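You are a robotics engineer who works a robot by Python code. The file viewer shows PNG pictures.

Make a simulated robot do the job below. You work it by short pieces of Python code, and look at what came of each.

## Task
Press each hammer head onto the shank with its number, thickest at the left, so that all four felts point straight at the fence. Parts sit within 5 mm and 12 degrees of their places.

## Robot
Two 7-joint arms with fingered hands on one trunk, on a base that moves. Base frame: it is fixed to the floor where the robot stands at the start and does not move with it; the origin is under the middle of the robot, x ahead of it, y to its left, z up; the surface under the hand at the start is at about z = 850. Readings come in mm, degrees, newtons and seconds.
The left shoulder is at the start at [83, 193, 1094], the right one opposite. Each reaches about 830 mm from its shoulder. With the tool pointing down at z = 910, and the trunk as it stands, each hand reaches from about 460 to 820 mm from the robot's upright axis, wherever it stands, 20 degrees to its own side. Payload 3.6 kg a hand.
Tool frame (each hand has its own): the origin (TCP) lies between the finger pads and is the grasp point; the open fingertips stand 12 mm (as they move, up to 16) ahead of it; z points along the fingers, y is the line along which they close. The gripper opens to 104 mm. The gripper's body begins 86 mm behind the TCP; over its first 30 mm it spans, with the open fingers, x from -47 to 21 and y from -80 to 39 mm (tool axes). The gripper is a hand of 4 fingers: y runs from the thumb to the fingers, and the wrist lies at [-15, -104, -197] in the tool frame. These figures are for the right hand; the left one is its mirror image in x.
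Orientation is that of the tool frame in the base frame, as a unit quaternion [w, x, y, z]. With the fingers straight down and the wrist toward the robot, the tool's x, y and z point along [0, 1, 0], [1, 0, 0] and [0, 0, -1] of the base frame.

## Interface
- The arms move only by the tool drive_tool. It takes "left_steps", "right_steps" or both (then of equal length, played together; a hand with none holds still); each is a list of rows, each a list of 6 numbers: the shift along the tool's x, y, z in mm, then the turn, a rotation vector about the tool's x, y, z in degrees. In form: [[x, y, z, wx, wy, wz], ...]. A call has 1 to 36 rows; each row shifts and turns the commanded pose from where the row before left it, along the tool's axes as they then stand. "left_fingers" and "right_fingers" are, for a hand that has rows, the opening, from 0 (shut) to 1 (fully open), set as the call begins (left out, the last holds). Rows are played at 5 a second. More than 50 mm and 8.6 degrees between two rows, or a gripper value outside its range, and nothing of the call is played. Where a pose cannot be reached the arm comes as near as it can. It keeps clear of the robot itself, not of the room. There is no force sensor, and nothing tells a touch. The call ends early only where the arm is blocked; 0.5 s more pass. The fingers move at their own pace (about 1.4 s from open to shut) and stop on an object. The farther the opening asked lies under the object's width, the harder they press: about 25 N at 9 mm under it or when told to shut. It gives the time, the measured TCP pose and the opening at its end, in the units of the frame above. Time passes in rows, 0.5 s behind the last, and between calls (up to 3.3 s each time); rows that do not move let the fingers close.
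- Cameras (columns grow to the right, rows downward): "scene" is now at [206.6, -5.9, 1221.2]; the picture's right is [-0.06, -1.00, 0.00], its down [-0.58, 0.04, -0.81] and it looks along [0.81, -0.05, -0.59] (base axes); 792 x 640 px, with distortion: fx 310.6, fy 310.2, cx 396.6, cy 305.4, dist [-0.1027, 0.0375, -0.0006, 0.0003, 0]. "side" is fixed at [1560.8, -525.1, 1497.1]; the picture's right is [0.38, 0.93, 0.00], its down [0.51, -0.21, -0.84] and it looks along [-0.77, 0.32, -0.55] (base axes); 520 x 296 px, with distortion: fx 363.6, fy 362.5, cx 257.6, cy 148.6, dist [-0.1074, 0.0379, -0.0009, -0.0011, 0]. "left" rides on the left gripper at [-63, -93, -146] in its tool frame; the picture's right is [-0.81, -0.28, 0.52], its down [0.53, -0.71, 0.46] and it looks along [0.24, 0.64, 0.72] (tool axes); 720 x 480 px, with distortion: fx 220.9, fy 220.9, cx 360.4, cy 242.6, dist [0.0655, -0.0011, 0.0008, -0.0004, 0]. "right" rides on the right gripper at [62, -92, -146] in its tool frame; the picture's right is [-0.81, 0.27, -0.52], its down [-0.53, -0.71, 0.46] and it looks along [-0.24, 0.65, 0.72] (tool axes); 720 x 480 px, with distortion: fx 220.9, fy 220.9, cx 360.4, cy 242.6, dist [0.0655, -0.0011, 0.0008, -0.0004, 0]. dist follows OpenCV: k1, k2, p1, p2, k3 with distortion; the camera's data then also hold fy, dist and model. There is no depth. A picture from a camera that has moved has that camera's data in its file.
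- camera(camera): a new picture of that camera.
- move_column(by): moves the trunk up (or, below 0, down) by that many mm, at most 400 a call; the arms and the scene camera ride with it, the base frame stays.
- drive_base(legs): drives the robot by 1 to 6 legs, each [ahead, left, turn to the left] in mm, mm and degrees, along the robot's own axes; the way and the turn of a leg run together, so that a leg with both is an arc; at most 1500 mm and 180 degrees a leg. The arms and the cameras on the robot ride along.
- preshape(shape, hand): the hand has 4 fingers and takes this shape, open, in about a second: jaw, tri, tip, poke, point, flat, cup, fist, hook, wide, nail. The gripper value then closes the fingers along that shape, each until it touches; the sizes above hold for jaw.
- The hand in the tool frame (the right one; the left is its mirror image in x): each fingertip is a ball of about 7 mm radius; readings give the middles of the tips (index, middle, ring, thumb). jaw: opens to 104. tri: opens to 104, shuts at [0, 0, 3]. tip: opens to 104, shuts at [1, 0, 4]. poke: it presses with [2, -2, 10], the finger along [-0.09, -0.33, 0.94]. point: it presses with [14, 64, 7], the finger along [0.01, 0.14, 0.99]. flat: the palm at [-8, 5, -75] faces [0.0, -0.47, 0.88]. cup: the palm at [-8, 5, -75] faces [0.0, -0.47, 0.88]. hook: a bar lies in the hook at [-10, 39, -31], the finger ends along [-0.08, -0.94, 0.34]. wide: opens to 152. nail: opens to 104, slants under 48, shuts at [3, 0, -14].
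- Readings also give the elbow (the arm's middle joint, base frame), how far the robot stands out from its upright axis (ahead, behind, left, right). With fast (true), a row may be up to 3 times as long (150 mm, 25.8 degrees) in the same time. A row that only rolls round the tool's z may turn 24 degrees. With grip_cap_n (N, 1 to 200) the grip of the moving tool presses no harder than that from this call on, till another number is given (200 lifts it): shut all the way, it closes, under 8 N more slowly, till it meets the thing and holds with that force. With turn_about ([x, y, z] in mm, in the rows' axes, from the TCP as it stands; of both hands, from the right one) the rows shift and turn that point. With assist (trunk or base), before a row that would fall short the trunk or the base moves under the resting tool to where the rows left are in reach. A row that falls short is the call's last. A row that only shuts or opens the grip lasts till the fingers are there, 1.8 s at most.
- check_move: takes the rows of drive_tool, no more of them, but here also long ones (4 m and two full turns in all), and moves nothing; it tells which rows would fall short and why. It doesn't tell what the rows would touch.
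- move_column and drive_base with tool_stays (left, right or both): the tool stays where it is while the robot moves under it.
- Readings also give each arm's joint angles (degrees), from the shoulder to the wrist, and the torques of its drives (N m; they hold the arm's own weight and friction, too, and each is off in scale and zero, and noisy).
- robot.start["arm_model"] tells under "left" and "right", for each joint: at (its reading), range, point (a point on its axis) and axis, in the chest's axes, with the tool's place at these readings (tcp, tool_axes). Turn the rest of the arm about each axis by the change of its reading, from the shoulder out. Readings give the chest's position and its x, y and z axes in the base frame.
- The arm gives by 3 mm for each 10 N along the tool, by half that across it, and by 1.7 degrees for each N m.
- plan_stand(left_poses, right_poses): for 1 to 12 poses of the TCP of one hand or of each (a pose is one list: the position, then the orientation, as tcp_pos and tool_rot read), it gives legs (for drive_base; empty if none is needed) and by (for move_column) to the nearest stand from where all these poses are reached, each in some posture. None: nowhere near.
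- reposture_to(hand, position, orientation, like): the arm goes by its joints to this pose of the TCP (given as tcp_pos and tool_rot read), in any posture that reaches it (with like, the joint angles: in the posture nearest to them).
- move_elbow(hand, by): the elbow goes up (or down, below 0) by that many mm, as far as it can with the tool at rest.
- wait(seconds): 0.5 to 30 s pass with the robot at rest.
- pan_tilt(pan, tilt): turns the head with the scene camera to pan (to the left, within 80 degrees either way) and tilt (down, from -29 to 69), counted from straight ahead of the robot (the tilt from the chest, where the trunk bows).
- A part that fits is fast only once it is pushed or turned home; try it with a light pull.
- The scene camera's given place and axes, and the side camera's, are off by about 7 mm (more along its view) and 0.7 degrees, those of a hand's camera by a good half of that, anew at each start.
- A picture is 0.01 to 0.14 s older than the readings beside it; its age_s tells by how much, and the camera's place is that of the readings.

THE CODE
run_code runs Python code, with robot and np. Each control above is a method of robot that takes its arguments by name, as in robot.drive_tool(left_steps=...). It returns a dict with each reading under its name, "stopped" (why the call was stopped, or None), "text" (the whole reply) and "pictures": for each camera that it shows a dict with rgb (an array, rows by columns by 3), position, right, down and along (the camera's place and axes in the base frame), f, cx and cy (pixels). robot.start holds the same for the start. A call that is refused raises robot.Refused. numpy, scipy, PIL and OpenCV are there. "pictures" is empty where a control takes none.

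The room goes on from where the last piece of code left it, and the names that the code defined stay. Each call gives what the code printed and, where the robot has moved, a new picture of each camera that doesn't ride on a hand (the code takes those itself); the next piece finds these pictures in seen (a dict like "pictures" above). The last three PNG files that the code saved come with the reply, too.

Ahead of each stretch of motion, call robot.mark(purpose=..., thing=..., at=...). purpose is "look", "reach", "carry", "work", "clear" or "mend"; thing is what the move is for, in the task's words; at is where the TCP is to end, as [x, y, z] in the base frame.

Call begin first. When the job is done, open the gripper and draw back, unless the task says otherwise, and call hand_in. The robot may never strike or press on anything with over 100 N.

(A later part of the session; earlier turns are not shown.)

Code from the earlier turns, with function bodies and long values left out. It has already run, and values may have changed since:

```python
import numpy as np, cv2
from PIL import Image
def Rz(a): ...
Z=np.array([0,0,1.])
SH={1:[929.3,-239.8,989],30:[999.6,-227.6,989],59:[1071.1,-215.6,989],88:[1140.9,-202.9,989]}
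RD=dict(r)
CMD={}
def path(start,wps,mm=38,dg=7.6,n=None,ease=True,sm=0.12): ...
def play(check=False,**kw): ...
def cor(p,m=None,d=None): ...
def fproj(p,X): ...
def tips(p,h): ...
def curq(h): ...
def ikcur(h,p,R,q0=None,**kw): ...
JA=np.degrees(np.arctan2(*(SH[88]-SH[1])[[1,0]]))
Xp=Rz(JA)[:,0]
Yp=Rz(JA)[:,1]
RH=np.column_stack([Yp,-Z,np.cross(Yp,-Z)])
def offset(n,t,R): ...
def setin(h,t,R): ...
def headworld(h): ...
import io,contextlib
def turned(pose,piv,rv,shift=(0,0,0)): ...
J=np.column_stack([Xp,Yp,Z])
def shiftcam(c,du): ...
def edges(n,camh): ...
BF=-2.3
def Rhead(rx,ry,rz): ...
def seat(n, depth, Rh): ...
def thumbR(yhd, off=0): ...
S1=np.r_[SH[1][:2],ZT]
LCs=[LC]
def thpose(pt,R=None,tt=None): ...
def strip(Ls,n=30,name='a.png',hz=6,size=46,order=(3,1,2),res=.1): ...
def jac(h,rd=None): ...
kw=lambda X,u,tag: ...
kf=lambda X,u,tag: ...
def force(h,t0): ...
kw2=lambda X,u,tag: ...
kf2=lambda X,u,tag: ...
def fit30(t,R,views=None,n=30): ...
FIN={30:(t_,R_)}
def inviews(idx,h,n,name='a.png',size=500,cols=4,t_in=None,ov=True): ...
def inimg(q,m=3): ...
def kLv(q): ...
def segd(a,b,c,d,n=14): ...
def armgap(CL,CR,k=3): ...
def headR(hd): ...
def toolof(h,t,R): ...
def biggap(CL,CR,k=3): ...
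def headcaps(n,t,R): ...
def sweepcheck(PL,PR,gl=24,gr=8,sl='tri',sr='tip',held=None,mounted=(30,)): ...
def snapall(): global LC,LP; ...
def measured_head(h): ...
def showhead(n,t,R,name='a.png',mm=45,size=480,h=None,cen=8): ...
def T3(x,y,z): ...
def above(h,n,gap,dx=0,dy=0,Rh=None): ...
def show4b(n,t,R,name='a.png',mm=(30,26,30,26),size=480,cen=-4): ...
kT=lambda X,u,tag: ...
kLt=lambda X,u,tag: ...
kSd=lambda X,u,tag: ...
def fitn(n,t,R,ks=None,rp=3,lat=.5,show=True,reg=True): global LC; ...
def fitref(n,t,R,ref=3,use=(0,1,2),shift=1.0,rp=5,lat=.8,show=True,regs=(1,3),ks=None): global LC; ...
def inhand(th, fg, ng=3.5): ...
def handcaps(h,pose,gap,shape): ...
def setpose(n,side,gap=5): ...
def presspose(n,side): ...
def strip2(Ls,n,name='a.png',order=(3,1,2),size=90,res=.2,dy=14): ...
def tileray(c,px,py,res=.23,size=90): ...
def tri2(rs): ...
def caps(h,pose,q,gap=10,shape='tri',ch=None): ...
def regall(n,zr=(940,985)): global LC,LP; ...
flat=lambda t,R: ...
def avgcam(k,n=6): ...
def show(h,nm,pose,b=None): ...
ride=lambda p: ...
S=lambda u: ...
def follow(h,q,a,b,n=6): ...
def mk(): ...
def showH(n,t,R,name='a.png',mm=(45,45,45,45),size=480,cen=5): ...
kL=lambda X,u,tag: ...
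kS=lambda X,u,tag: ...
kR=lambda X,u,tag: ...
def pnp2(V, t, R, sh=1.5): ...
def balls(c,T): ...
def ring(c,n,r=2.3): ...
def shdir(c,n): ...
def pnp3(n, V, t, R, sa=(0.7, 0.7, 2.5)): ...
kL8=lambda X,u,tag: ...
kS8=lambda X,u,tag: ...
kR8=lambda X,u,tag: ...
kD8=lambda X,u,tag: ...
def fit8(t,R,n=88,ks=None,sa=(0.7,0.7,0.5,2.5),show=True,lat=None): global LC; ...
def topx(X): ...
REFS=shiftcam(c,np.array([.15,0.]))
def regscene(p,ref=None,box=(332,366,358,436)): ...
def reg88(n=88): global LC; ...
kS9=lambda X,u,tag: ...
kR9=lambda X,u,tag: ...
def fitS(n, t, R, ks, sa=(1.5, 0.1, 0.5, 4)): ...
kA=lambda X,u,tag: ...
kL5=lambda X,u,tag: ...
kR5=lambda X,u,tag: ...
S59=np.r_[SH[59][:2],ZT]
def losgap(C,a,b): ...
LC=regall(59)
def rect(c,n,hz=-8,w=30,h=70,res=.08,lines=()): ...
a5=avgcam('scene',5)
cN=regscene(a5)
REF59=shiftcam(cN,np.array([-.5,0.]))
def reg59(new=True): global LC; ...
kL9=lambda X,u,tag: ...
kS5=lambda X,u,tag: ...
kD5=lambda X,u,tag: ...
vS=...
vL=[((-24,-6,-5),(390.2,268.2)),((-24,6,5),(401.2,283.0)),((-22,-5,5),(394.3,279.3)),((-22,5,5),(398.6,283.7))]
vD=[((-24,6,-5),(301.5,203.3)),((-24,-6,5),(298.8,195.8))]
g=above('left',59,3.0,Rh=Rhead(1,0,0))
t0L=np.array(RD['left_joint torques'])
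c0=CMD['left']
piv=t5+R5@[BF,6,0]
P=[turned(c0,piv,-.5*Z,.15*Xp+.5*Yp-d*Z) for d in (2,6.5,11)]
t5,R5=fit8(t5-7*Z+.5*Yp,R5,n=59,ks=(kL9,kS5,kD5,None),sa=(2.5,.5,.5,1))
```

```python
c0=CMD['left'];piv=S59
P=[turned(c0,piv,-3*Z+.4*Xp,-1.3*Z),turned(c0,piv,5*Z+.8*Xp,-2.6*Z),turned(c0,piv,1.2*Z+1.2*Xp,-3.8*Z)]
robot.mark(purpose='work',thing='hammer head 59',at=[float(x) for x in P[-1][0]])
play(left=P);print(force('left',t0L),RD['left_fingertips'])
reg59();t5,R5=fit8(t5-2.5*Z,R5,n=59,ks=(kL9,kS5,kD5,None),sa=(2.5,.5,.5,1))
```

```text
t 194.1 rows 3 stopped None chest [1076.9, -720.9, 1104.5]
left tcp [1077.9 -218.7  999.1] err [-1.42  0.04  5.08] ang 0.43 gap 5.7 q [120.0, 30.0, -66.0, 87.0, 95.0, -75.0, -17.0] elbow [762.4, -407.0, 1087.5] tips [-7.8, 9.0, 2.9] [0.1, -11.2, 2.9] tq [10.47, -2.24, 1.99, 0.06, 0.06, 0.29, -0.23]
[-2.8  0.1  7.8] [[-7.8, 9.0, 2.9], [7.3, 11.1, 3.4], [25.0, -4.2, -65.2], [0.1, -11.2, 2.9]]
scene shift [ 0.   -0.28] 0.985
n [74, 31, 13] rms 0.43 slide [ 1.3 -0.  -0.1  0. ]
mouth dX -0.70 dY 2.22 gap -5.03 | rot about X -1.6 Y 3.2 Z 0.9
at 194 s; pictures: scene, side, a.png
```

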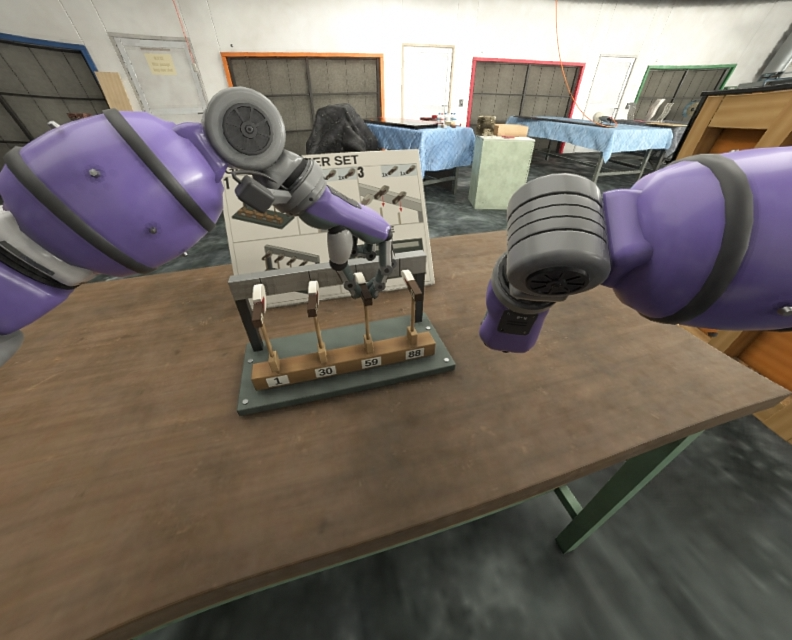

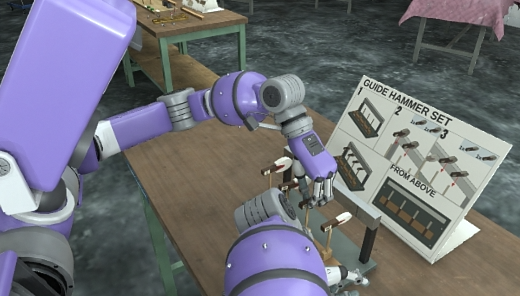

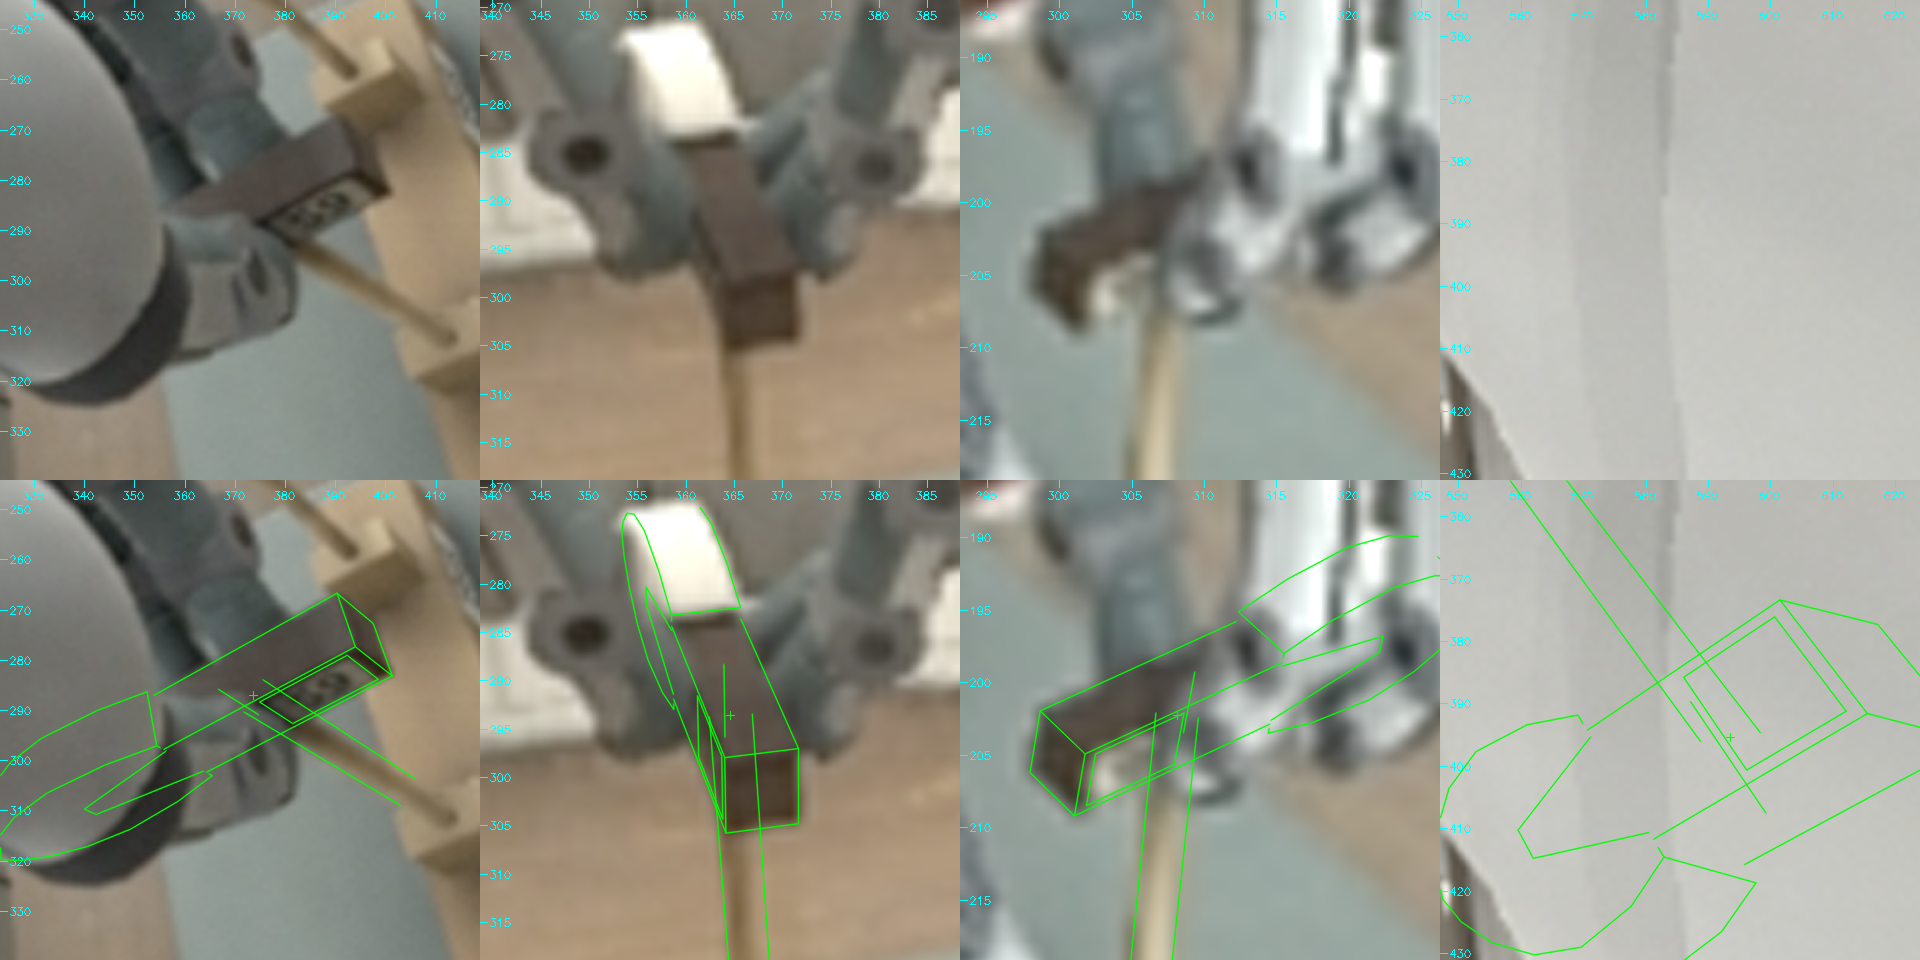

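```python
c0=CMD['left']
play(left=[(c0[0]+4*Z-1.2*Xp,c0[1])]);print(force('left',t0L))
c0=CMD['left'];top=S59+7*Z
H88={'88'+k:v for k,v in headcaps(88,*FIN[88]).items()};H88['88wood']=(H88['88wood'][0],H88['88wood'][1],6.3)
H88={k:(v[0]+(seat(88,9.5,RH)-FIN[88][0]),v[1]+(seat(88,9.5,RH)-FIN[88][0]),v[2]) for k,v in H88.items()}
for off in (17,15,13,11):
    for gp in (21,17):
        ps=thpose(S59+9*Z,thumbR(0,off),np.array([0,-10.5-gp/2,3]));print(35-off,gp,armgap(handcaps('left',ps,gp,'tri'),H88,2))
```

```text
t 194.5 rows 1 stopped None chest [1076.1, -719.0, 1104.7]
left tcp [1079.5 -219.   999.9] err [ 1.35 -0.04  1.88] ang 0.24 gap 5.7 q [120.0, 30.0, -66.0, 87.0, 95.0, -75.0, -17.0] elbow [762.4, -407.0, 1087.5] tips [-7.8, 9.0, 2.9] [0.1, -11.2, 2.9] tq [13.13, -1.95, 3.43, -0.18, 0.31, 0.71, -0.09]
[-2.2 -0.3  3.1]
18 21 [(1, 'f1b', '88wood'), (2, 'f1b', '88feltU')]
18 17 [(4, 'f1b', '88feltU'), (4, 'f1b', '88wood')]
20 21 [(-1, 'f1b', '88wood'), (0, 'f1b', '88feltU')]
20 17 [(2, 'f1b', '88feltU'), (2, 'f1b', '88wood')]
22 21 [(-3, 'f1b', '88wood'), (-1, 'f1b', '88feltU')]
22 17 [(0, 'f1b', '88wood'), (1, 'f1b', '88feltU')]
24 21 [(-5, 'f1b', '88wood'), (-2, 'f1b', '88feltU')]
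24 17 [(-2, 'f1b', '88wood'), (-1, 'f1b', '88feltU')]
at 194 s; pictures: scene, side
```

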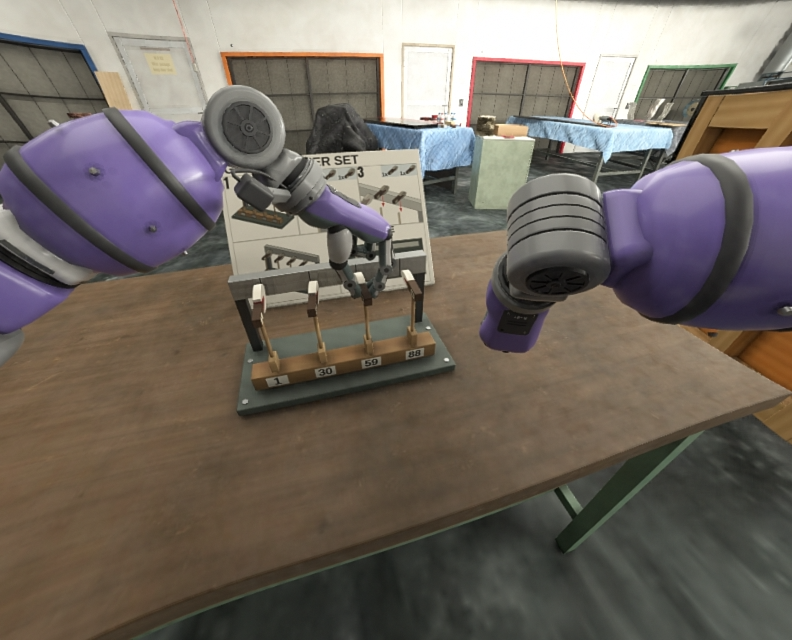

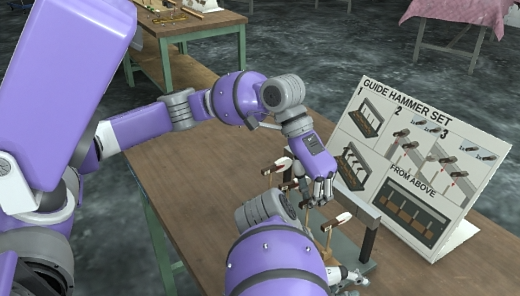

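```python
env=dict(H88);env.update({'30'+k:v for k,v in headcaps(30,*FIN[30]).items()});env['fence']=(S1+84*Yp-45*Xp-4*Z,S1+84*Yp+255*Xp-4*Z,17)
def own(depth): return headcaps(59,seat(59,depth,RH),RH)
for yw in (-35,-42,-50):
    ps=thpose(S59+9*Z,thumbR(yw,11),np.array([0,-21,3]));C=handcaps('left',ps,21,'tri')
    print(yw,armgap(C,env,2),armgap({k:v for k,v in C.items() if k!='thumb'},own(9.5),2))
YW=-42;Rp=thumbR(YW,13);uy=Rz(JA+YW)[:,0]
hov=thpose(top+9.5*Z+0.5*uy,Rp,np.array([0,-18.5,2.8]))
w1=(c0[0]+15*Z+1.5*Xp,c0[1])
P=[(c0[0]+1*Z,c0[1])];P+=path(P[0],[w1,hov],mm=12,dg=7.5)
qq=curq('left')
for p,R in P:
    qq,e,mg,el=ikcur('left',p,R,qq);C=handcaps('left',(p,R),21,'tri')
    print('thumb',((p+R@[0,-18.5,2.8]-top)@J).round(1),round(mg),armgap(C,env,1),armgap(C,own(5),2),armgap(caps('left',(p,R),qq,21),caps('right',CMD['right'],curq('right'),19,'tip'),1))
play(left=P,check=True)
```

```text
-35 [(4, 'f1b', '88wood'), (9, 'f1a', '88wood')] [(12, 'f0c', 'wood'), (21, 'f1c', 'wood')]
-42 [(11, 'f1b', '88wood'), (14, 'f1c', '88wood')] [(10, 'f0c', 'wood'), (19, 'f1c', 'wood')]
-50 [(19, 'f1b', '88wood'), (20, 'f1c', '88wood')] [(8, 'f0c', 'wood'), (16, 'f1c', 'wood')]
thumb [-18.6   1.7  -2.9] 38 [(27, 'f1b', '88feltU')] [(3, 'f1c', 'wood'), (3, 'thumb', 'wood')] [(127, 'palmA', 'neck')]
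thumb [-18.    1.7   3. ] 38 [(30, 'f1b', '88feltU')] [(4, 'f1c', 'feltU'), (5, 'f1c', 'wood')] [(127, 'palmA', 'neck')]
thumb [-16.7   1.7   8.8] 36 [(32, 'f1b', '88feltU')] [(7, 'thumb', 'wood'), (8, 'f1c', 'feltU')] [(123, 'palmA', 'neck')]
thumb [-15.3   1.6  10.8] 34 [(30, 'f1b', '88feltU')] [(8, 'thumb', 'wood'), (11, 'f0c', 'wood')] [(117, 'palmA', 'neck')]
thumb [-13.5   1.5  10.6] 31 [(28, 'f1b', '88wood')] [(6, 'thumb', 'wood'), (10, 'f0c', 'wood')] [(109, 'palmA', 'neck')]
thumb [-11.5   1.4  10.4] 28 [(24, 'f1b', '88wood')] [(5, 'thumb', 'wood'), (9, 'f0c', 'wood')] [(101, 'palmA', 'neck')]
thumb [-9.2  1.2 10.3] 26 [(21, 'f1b', '88wood')] [(4, 'thumb', 'wood'), (8, 'f0c', 'wood')] [(94, 'palmA', 'neck')]
thumb [-6.7  0.9 10.1] 23 [(18, 'f1b', '88wood')] [(2, 'thumb', 'wood'), (8, 'f0c', 'wood')] [(87, 'palmA', 'neck')]
thumb [-4.   0.5  9.9] 21 [(16, 'f1b', '88wood')] [(1, 'thumb', 'wood'), (7, 'thumb', 'feltU')] [(81, 'palmA', 'neck')]
thumb [-1.  -0.   9.6] 19 [(15, 'f1b', '88wood')] [(1, 'thumb', 'wood'), (7, 'thumb', 'feltU')] [(75, 'palmA', 'neck')]
thumb [ 0.4 -0.3  9.5] 18 [(15, 'f1b', '88wood')] [(1, 'thumb', 'wood'), (8, 'f0c', 'wood')] [(72, 'palmA', 'palmB')]
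every row is in reach
left fingertips at the last pose, as now bent (base frame): [[1096.0, -243.0, 997.0], [1105.0, -230.0, 996.0], [1125.0, -222.0, 1065.0], [1085.0, -227.0, 1005.0]]
at 194 s; pictures: scene, side
```

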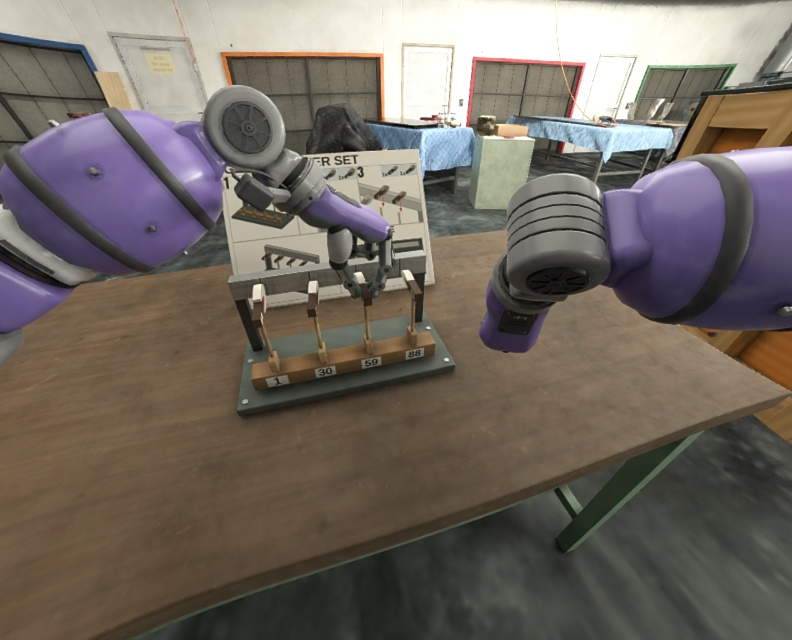

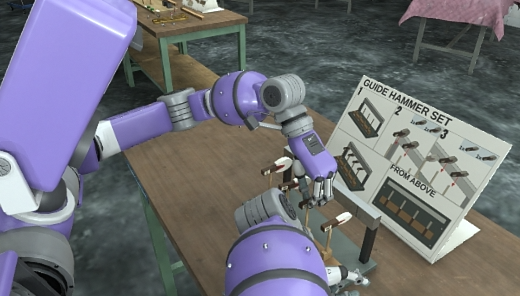

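```python
hov=thpose(top+10.5*Z+0.8*uy,Rp,np.array([0,-18.5,2.8]))
w1=(c0[0]+16*Z+1.5*Xp,c0[1])
P=[(c0[0]+1*Z,c0[1])];P+=path(P[0],[w1,hov],mm=14,dg=8)
robot.mark(purpose='work',thing='hammer head 59',at=[float(x) for x in hov[0]])
play(left=P,left_fingers=0.2,grip_cap_n=200)
t0L=np.array(RD['left_joint torques'])
reg59();kD6=lambda X,u,tag:(tag in('wood','woodfar') and X[0]<-13) or (tag=='felt' and X[0]>25)
kS6=lambda X,u,tag:(tag in('wood','woodfar') and X[0]<-13) or (tag in('felt','feltfar') and X[0]>28)
R0=Rhead(0,0,0);t5,R5=fit8(seat(59,4.8,R0),R0,n=59,ks=(None,kS6,kD6,None),sa=(2.5,.3,.3,1),lat=.7)
tp=tips(LP[0],'left')[3];print('thumb',((tp-S59)@J).round(1),RD['left_fingertips'])
strip(LCs[-1:],n=59,name='b.png',size=56,order=(0,1,2))
```

```text
t 196.8 rows 10 stopped None chest [1077.2, -720.1, 1107.9]
left tcp [1094.5 -233.2 1003.6] err [-0.69 -1.13 -1.57] ang 0.43 gap 21.1 q [128.0, 9.0, -72.0, 63.0, 100.0, -102.0, -62.0] elbow [870.4, -386.3, 1134.6] tips [-8.8, 16.7, 4.8] [-0.8, -18.9, 3.1] tq [15.99, -1.1, 3.55, -0.31, 0.45, 0.16, -0.14]
scene shift [0.3  1.04] 0.974
n [32, 18] rms 0.55 slide [-0.  0. -0. -0.]
mouth dX 0.39 dY 2.77 gap -8.40 | rot about X -4.8 Y -1.7 Z -0.2
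thumb [-1.1 -1.7 15.8] [[-8.8, 16.7, 4.8], [8.0, 17.4, 4.4], [25.0, -6.8, -55.6], [-0.8, -18.9, 3.1]]
at 197 s; pictures: scene, side, a.png, b.png
```

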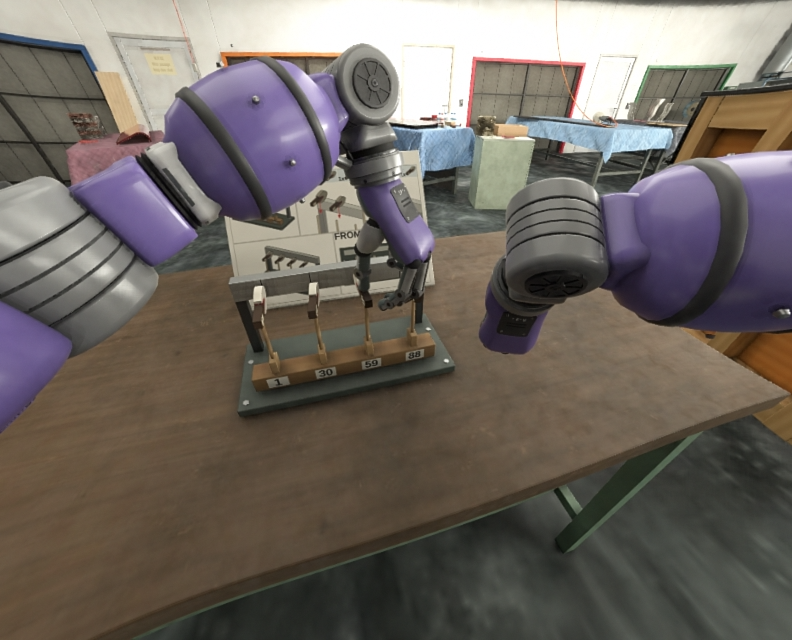

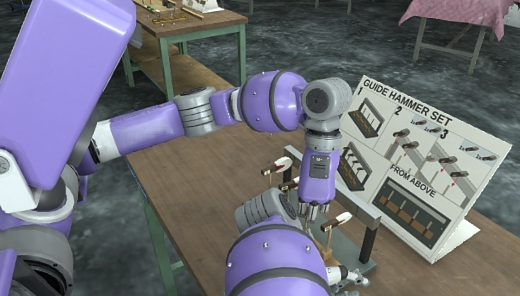

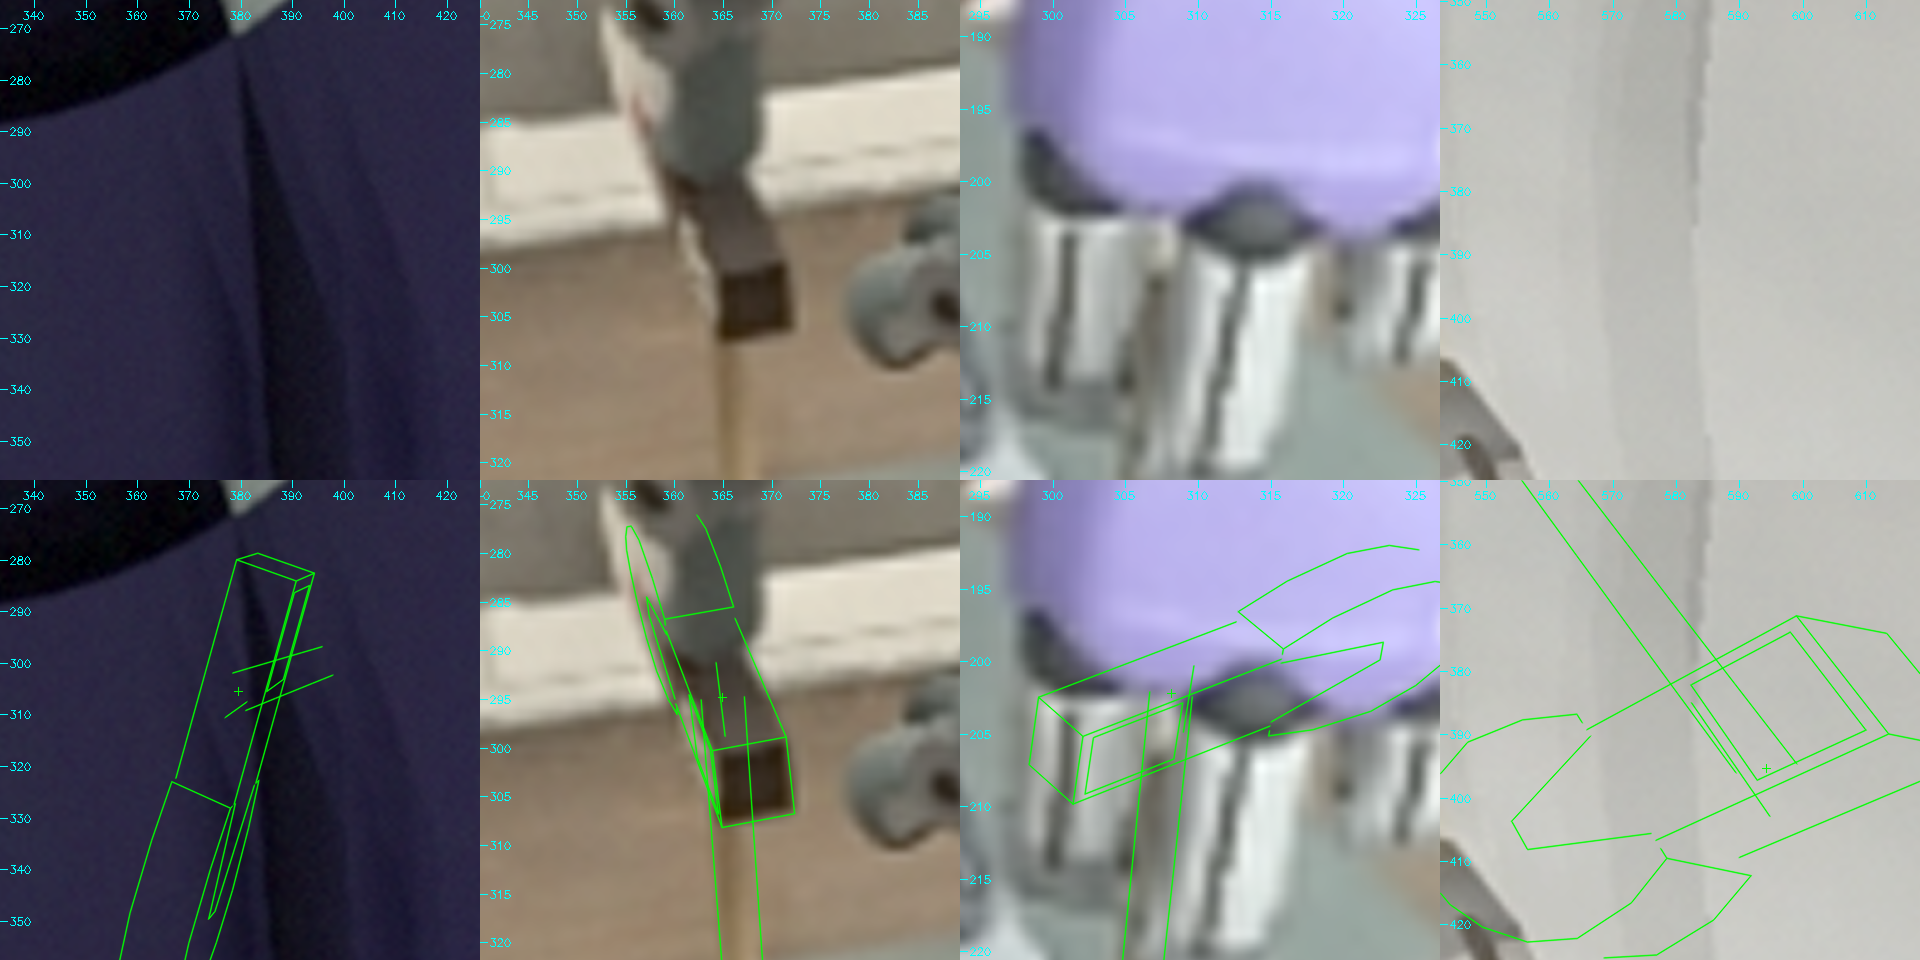

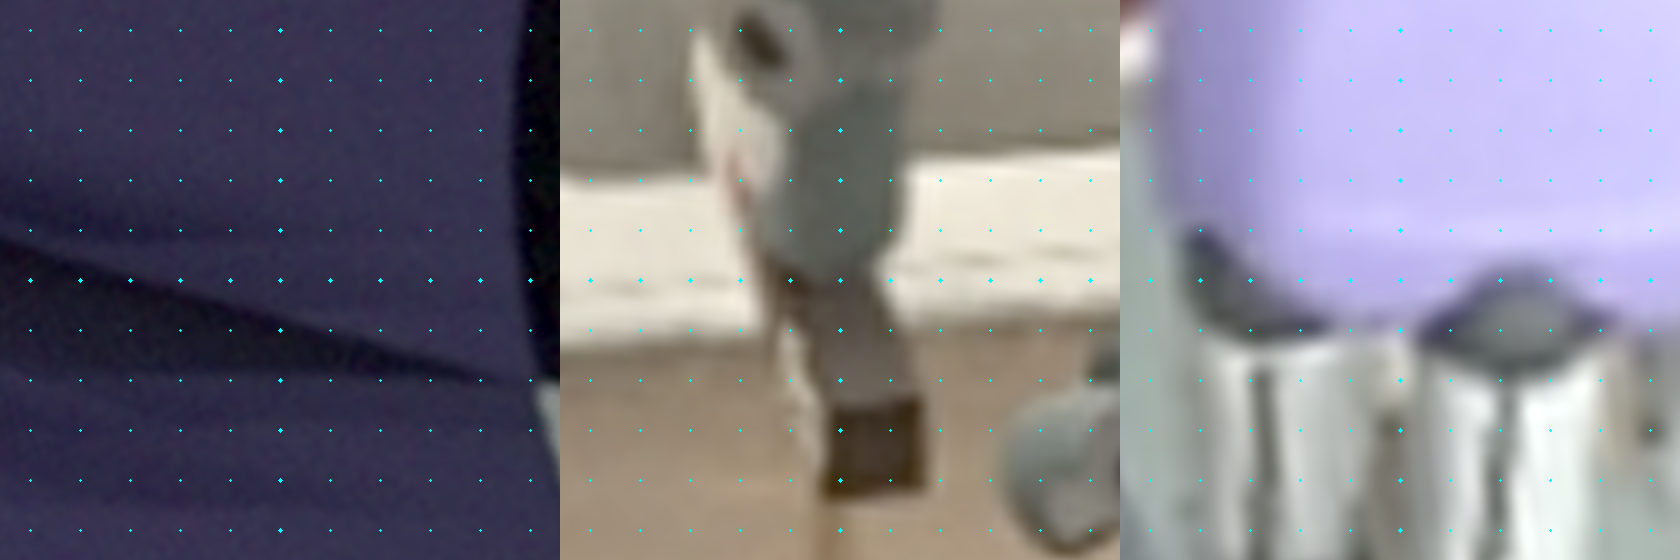

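```python
c0=CMD['left'];tp0=c0[0]+c0[1]@np.array([0,-18.9,3.2]);ax=np.cross(Z,uy)
cen=.7*Xp+1.3*Yp
P=[turned(c0,tp0,a_*ax,-d*Z+cen+s_*uy) for a_,d,s_ in [(0,2,0),(.3,5,.8),(.6,7.5,1.5),(1,10,2.2)]]
robot.mark(purpose='work',thing='hammer head 59',at=[float(x) for x in P[-1][0]])
play(left=P);F=force('left',t0L);print(F,'along uy',round((J@F)@uy,1))
reg59()
tp=tips(LP[0],'left')[3];print('thumb',((tp-S59)@J).round(1),RD['left_fingertips'])
def sceneview(n,Ls,poses,name='b.png'):
    ims=[]
    for L,(t,R) in zip(Ls,poses):
        c=L[1];E=[(t+R@A,t+R@B) for A,B,_ in edges(n,R.T@(c['position']-t))]
        ims+= [rect(c,n,hz=6,w=36,h=70,res=.08),rect(c,n,hz=6,w=36,h=70,res=.08,lines=E)]
    Image.fromarray(np.hstack(ims)).save(name)
sceneview(59,LCs[-2:],[(seat(59,5,RH),RH),(seat(59,9.5,RH),RH)])
Image.fromarray(LP[0]['rgb']).save('a.png')
```

```text
t 198.1 rows 4 stopped None chest [1076.7, -721.1, 1109.5]
left tcp [1096.9 -232.4 1000.1] err [-0.55 -0.63  5.26] ang 0.65 gap 23.0 q [128.0, 8.0, -73.0, 63.0, 98.0, -102.0, -62.0] elbow [878.8, -385.1, 1132.3] tips [-8.8, 16.7, 4.8] [0.9, -22.4, 3.0] tq [10.71, -2.3, 1.04, -0.02, 0.65, 0.46, -0.1]
[-1.5  1.6 10.8] along uy -2.2
scene shift [0.45 1.11] 0.968
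thumb [ 0.3  1.9 14.3] [[-8.8, 16.7, 4.8], [8.0, 17.4, 4.4], [25.0, -6.8, -55.6], [0.9, -22.4, 3.0]]
at 198 s; pictures: scene, side, b.png, a.png
```

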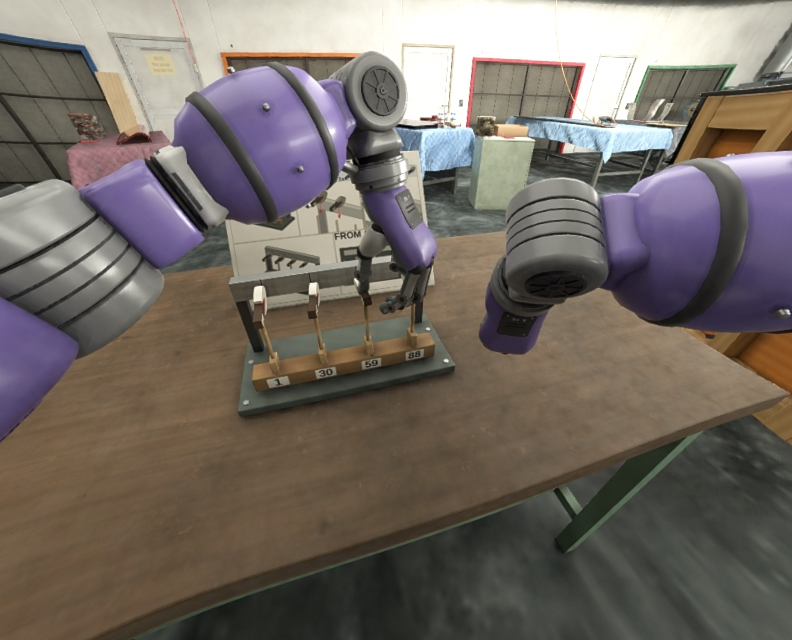

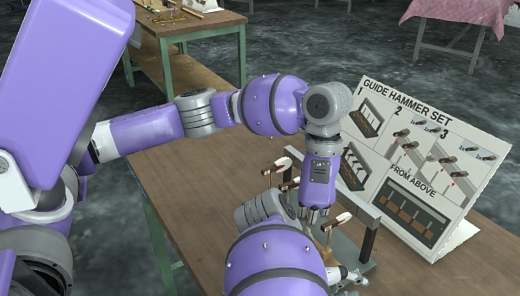

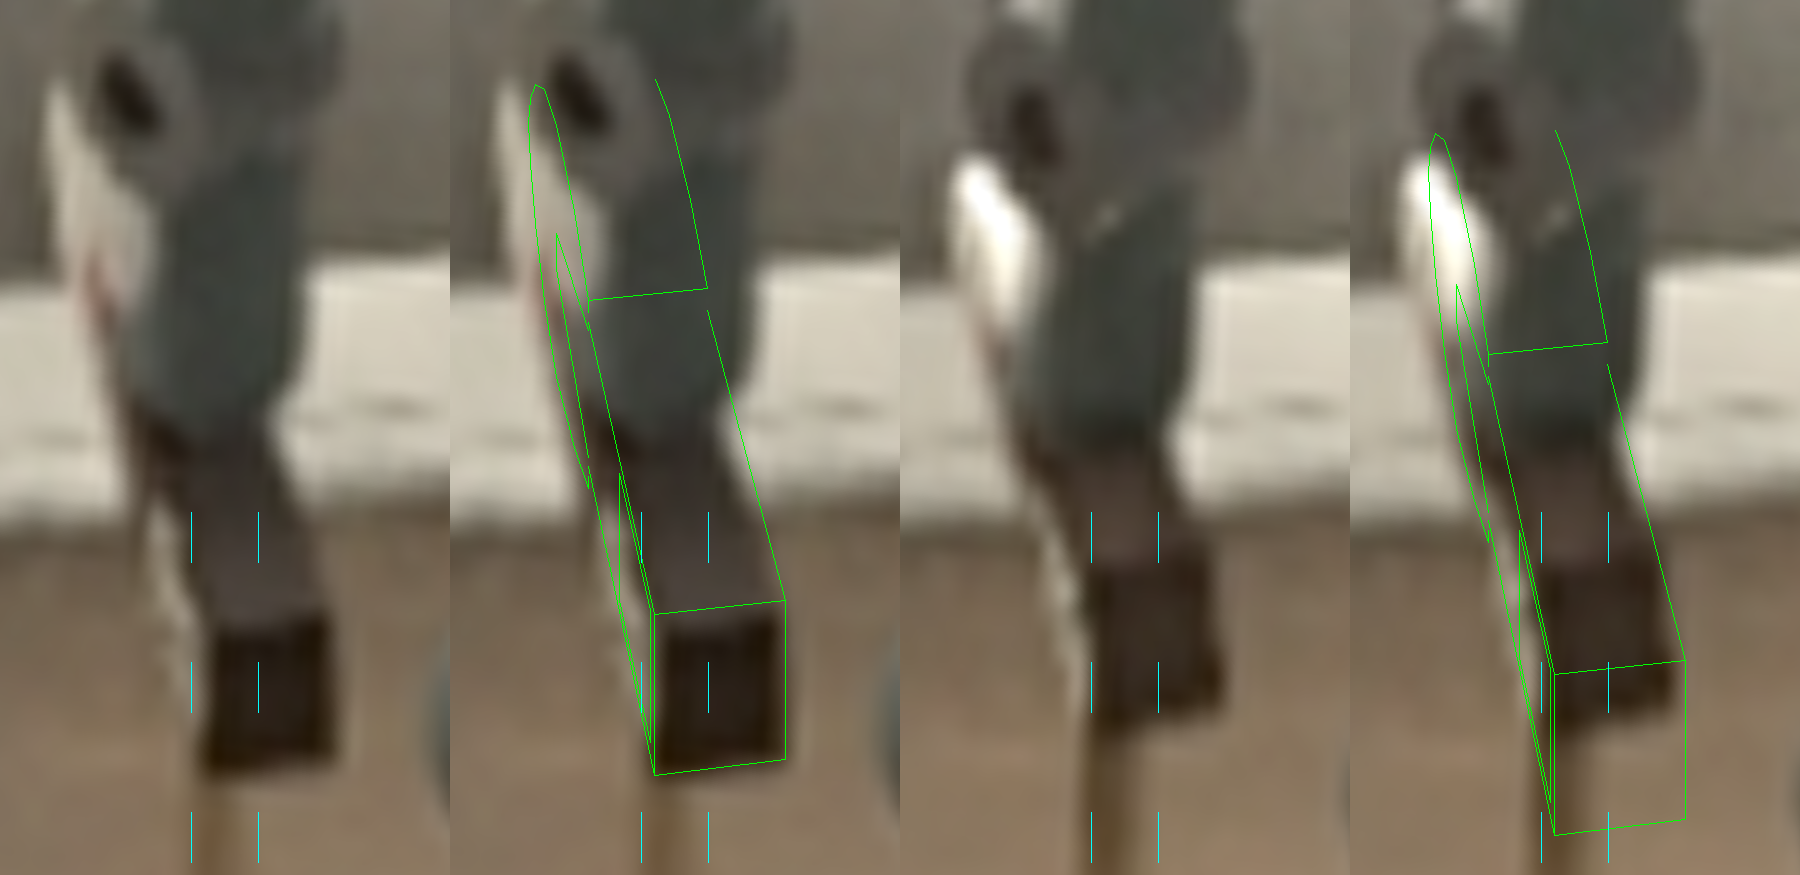

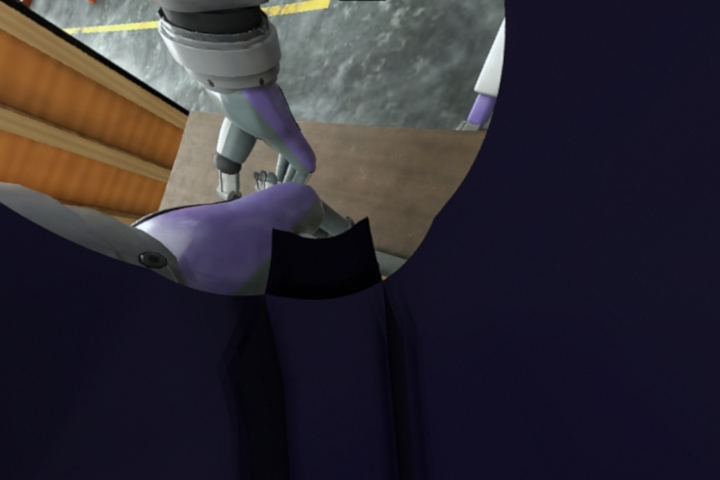

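```python
c0=CMD['left'];tp0=S59+13*Z
P=[turned(c0,tp0,a_*ax,-d*Z+x*Xp+y*Yp) for a_,d,x,y in [(.5,.3,1.0,-2.0),(1,1.2,2.0,-3.8)]]
robot.mark(purpose='work',thing='hammer head 59',at=[float(x) for x in P[-1][0]])
play(left=P);F=force('left',t0L);print(F,'along uy',round((J@F)@uy,1))
reg59()
tp=tips(LP[0],'left')[3];print('thumb',((tp-S59)@J).round(1),RD['left_fingertips'])
sceneview(59,LCs[-2:],[(seat(59,5,RH),RH),(seat(59,9.5,RH),RH)])
```

```text
t 199.0 rows 2 stopped None chest [1075.2, -719.1, 1099.4]
left tcp [1098.6 -234.6  996.2] err [-1.36  0.44  2.92] ang 0.70 gap 20.5 q [131.0, 9.0, -76.0, 64.0, 101.0, -100.0, -60.0] elbow [873.8, -385.8, 1137.3] tips [-8.8, 16.7, 4.8] [-0.1, -20.1, 3.0] tq [10.56, -2.5, 1.91, 0.31, 1.24, 0.89, -0.06]
[-2.5  2.1 10.4] along uy -3.3
scene shift [-0.51 -2.43] 0.985
thumb [ 2.4 -2.9  9.8] [[-8.8, 16.7, 4.8], [8.0, 17.4, 4.4], [25.0, -6.8, -55.6], [-0.1, -20.1, 3.0]]
at 199 s; pictures: scene, side, b.png
```

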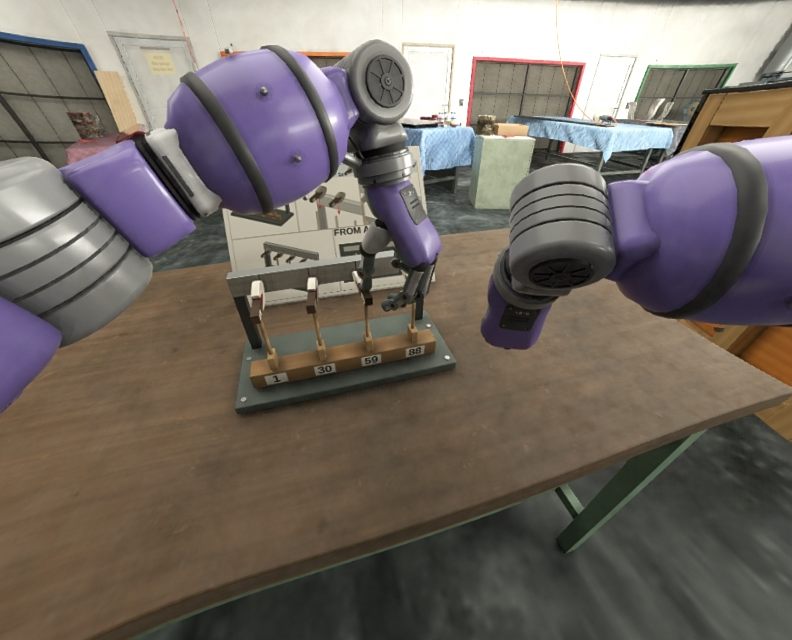

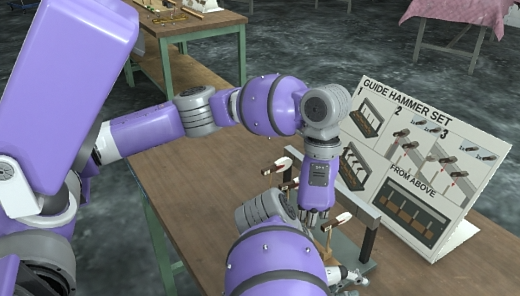

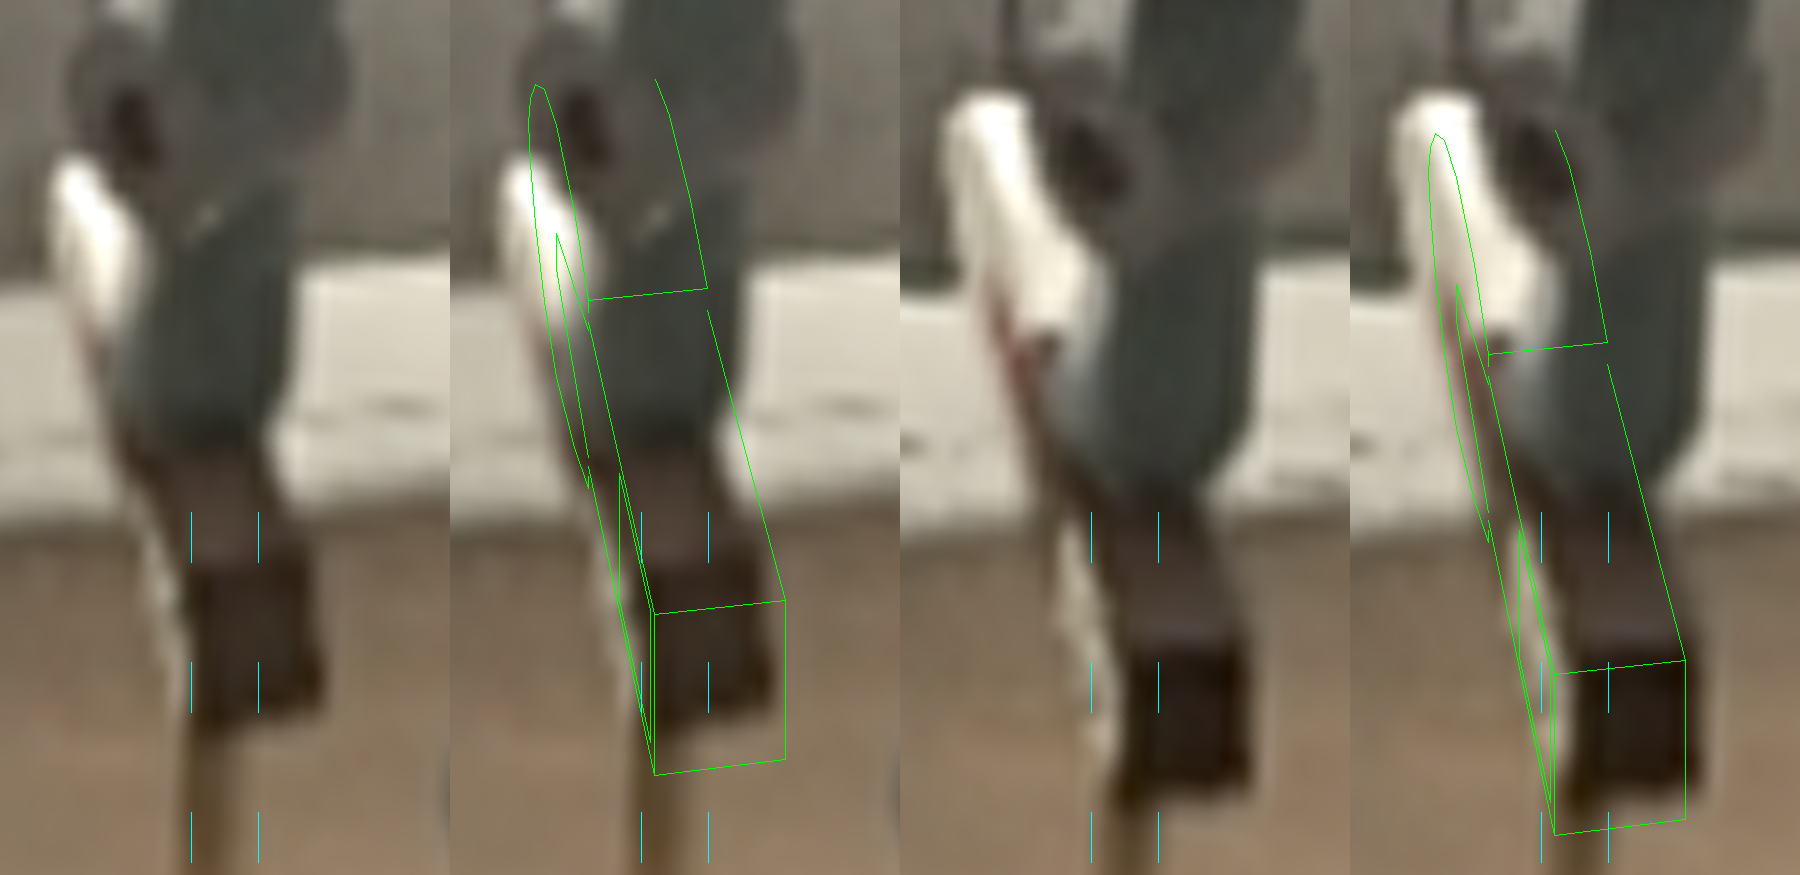

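```python
def regscene(p,ref=None,box=(332,366,358,436),X0=None):
    ref=ref or REFS
    g=lambda im:cv2.GaussianBlur(cv2.cvtColor(im.astype(np.uint8),cv2.COLOR_RGB2GRAY).astype(np.float32),(0,0),.8)
    A=g(ref['rgb'])[box[0]:box[1],box[2]:box[3]];B=g(p['rgb'])
    W=np.array([[1,0,box[2]],[0,1,box[0]]],np.float32)
    cc,W=cv2.findTransformECC(A,B,W,cv2.MOTION_TRANSLATION,(3,60,1e-6))
    s=np.array([W[0,2]-box[2],W[1,2]-box[0]],float);q=cor(p)
    X0=np.r_[(SH[30][:2]+SH[59][:2])/2,885]-14*Yp
    r=fproj(ref,X0)[0]+s-fproj(q,X0)[0];q=shiftcam(q,r);print('scene shift',s.round(2),'res',r.round(2),round(cc,3));return q
# re-anchor the reference on its own pose
_p=cor(a5);_r=fproj(REF59,S59)[0]-fproj(_p,S59)[0];REF59=shiftcam(_p,_r);REF59['rgb']=a5['rgb'];print(_r)
reg59(False)
c0=CMD['left'];tp0=S59+11*Z
P=[turned(c0,tp0,w*Z,-d*Z+x*Xp+y*Yp) for w,d,x,y in [(-2,2.5,-.4,-.2),(-4,5.5,-.6,-.5)]]
robot.mark(purpose='work',thing='hammer head 59',at=[float(x) for x in P[-1][0]])
play(left=P);F=force('left',t0L);print(F,'along uy',round((J@F)@uy,1))
reg59()
tp=tips(LP[0],'left')[3];print('thumb',((tp-S59)@J).round(1),RD['left_fingertips'])
sceneview(59,LCs[-2:],[(seat(59,9.5,RH),RH),(seat(59,9.5,RH),RH)])
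```

```text
[-0.37 -0.26]
scene shift [-0.51 -2.43] res [-0.51 -0.17] 0.985
t 200.0 rows 2 stopped None chest [1075.8, -720.5, 1099.1]
left tcp [1097.9 -237.9  995.1] err [-0.62 -0.82  7.32] ang 1.32 gap 20.6 q [130.0, 9.0, -76.0, 66.0, 101.0, -101.0, -63.0] elbow [872.8, -388.9, 1135.8] tips [-8.8, 16.7, 4.8] [1.1, -20.7, 2.7] tq [6.05, -2.33, -0.43, 0.16, 1.16, 0.83, -0.13]
[-1.8  2.1 19.8] along uy -2.7
scene shift [-0.52 -2.51] res [-0.49 -0.18] 0.958
thumb [ 2.6 -3.9  9.4] [[-8.8, 16.7, 4.8], [8.0, 17.4, 4.4], [25.0, -6.8, -55.6], [1.1, -20.7, 2.7]]
at 200 s; pictures: scene, side, b.png
```

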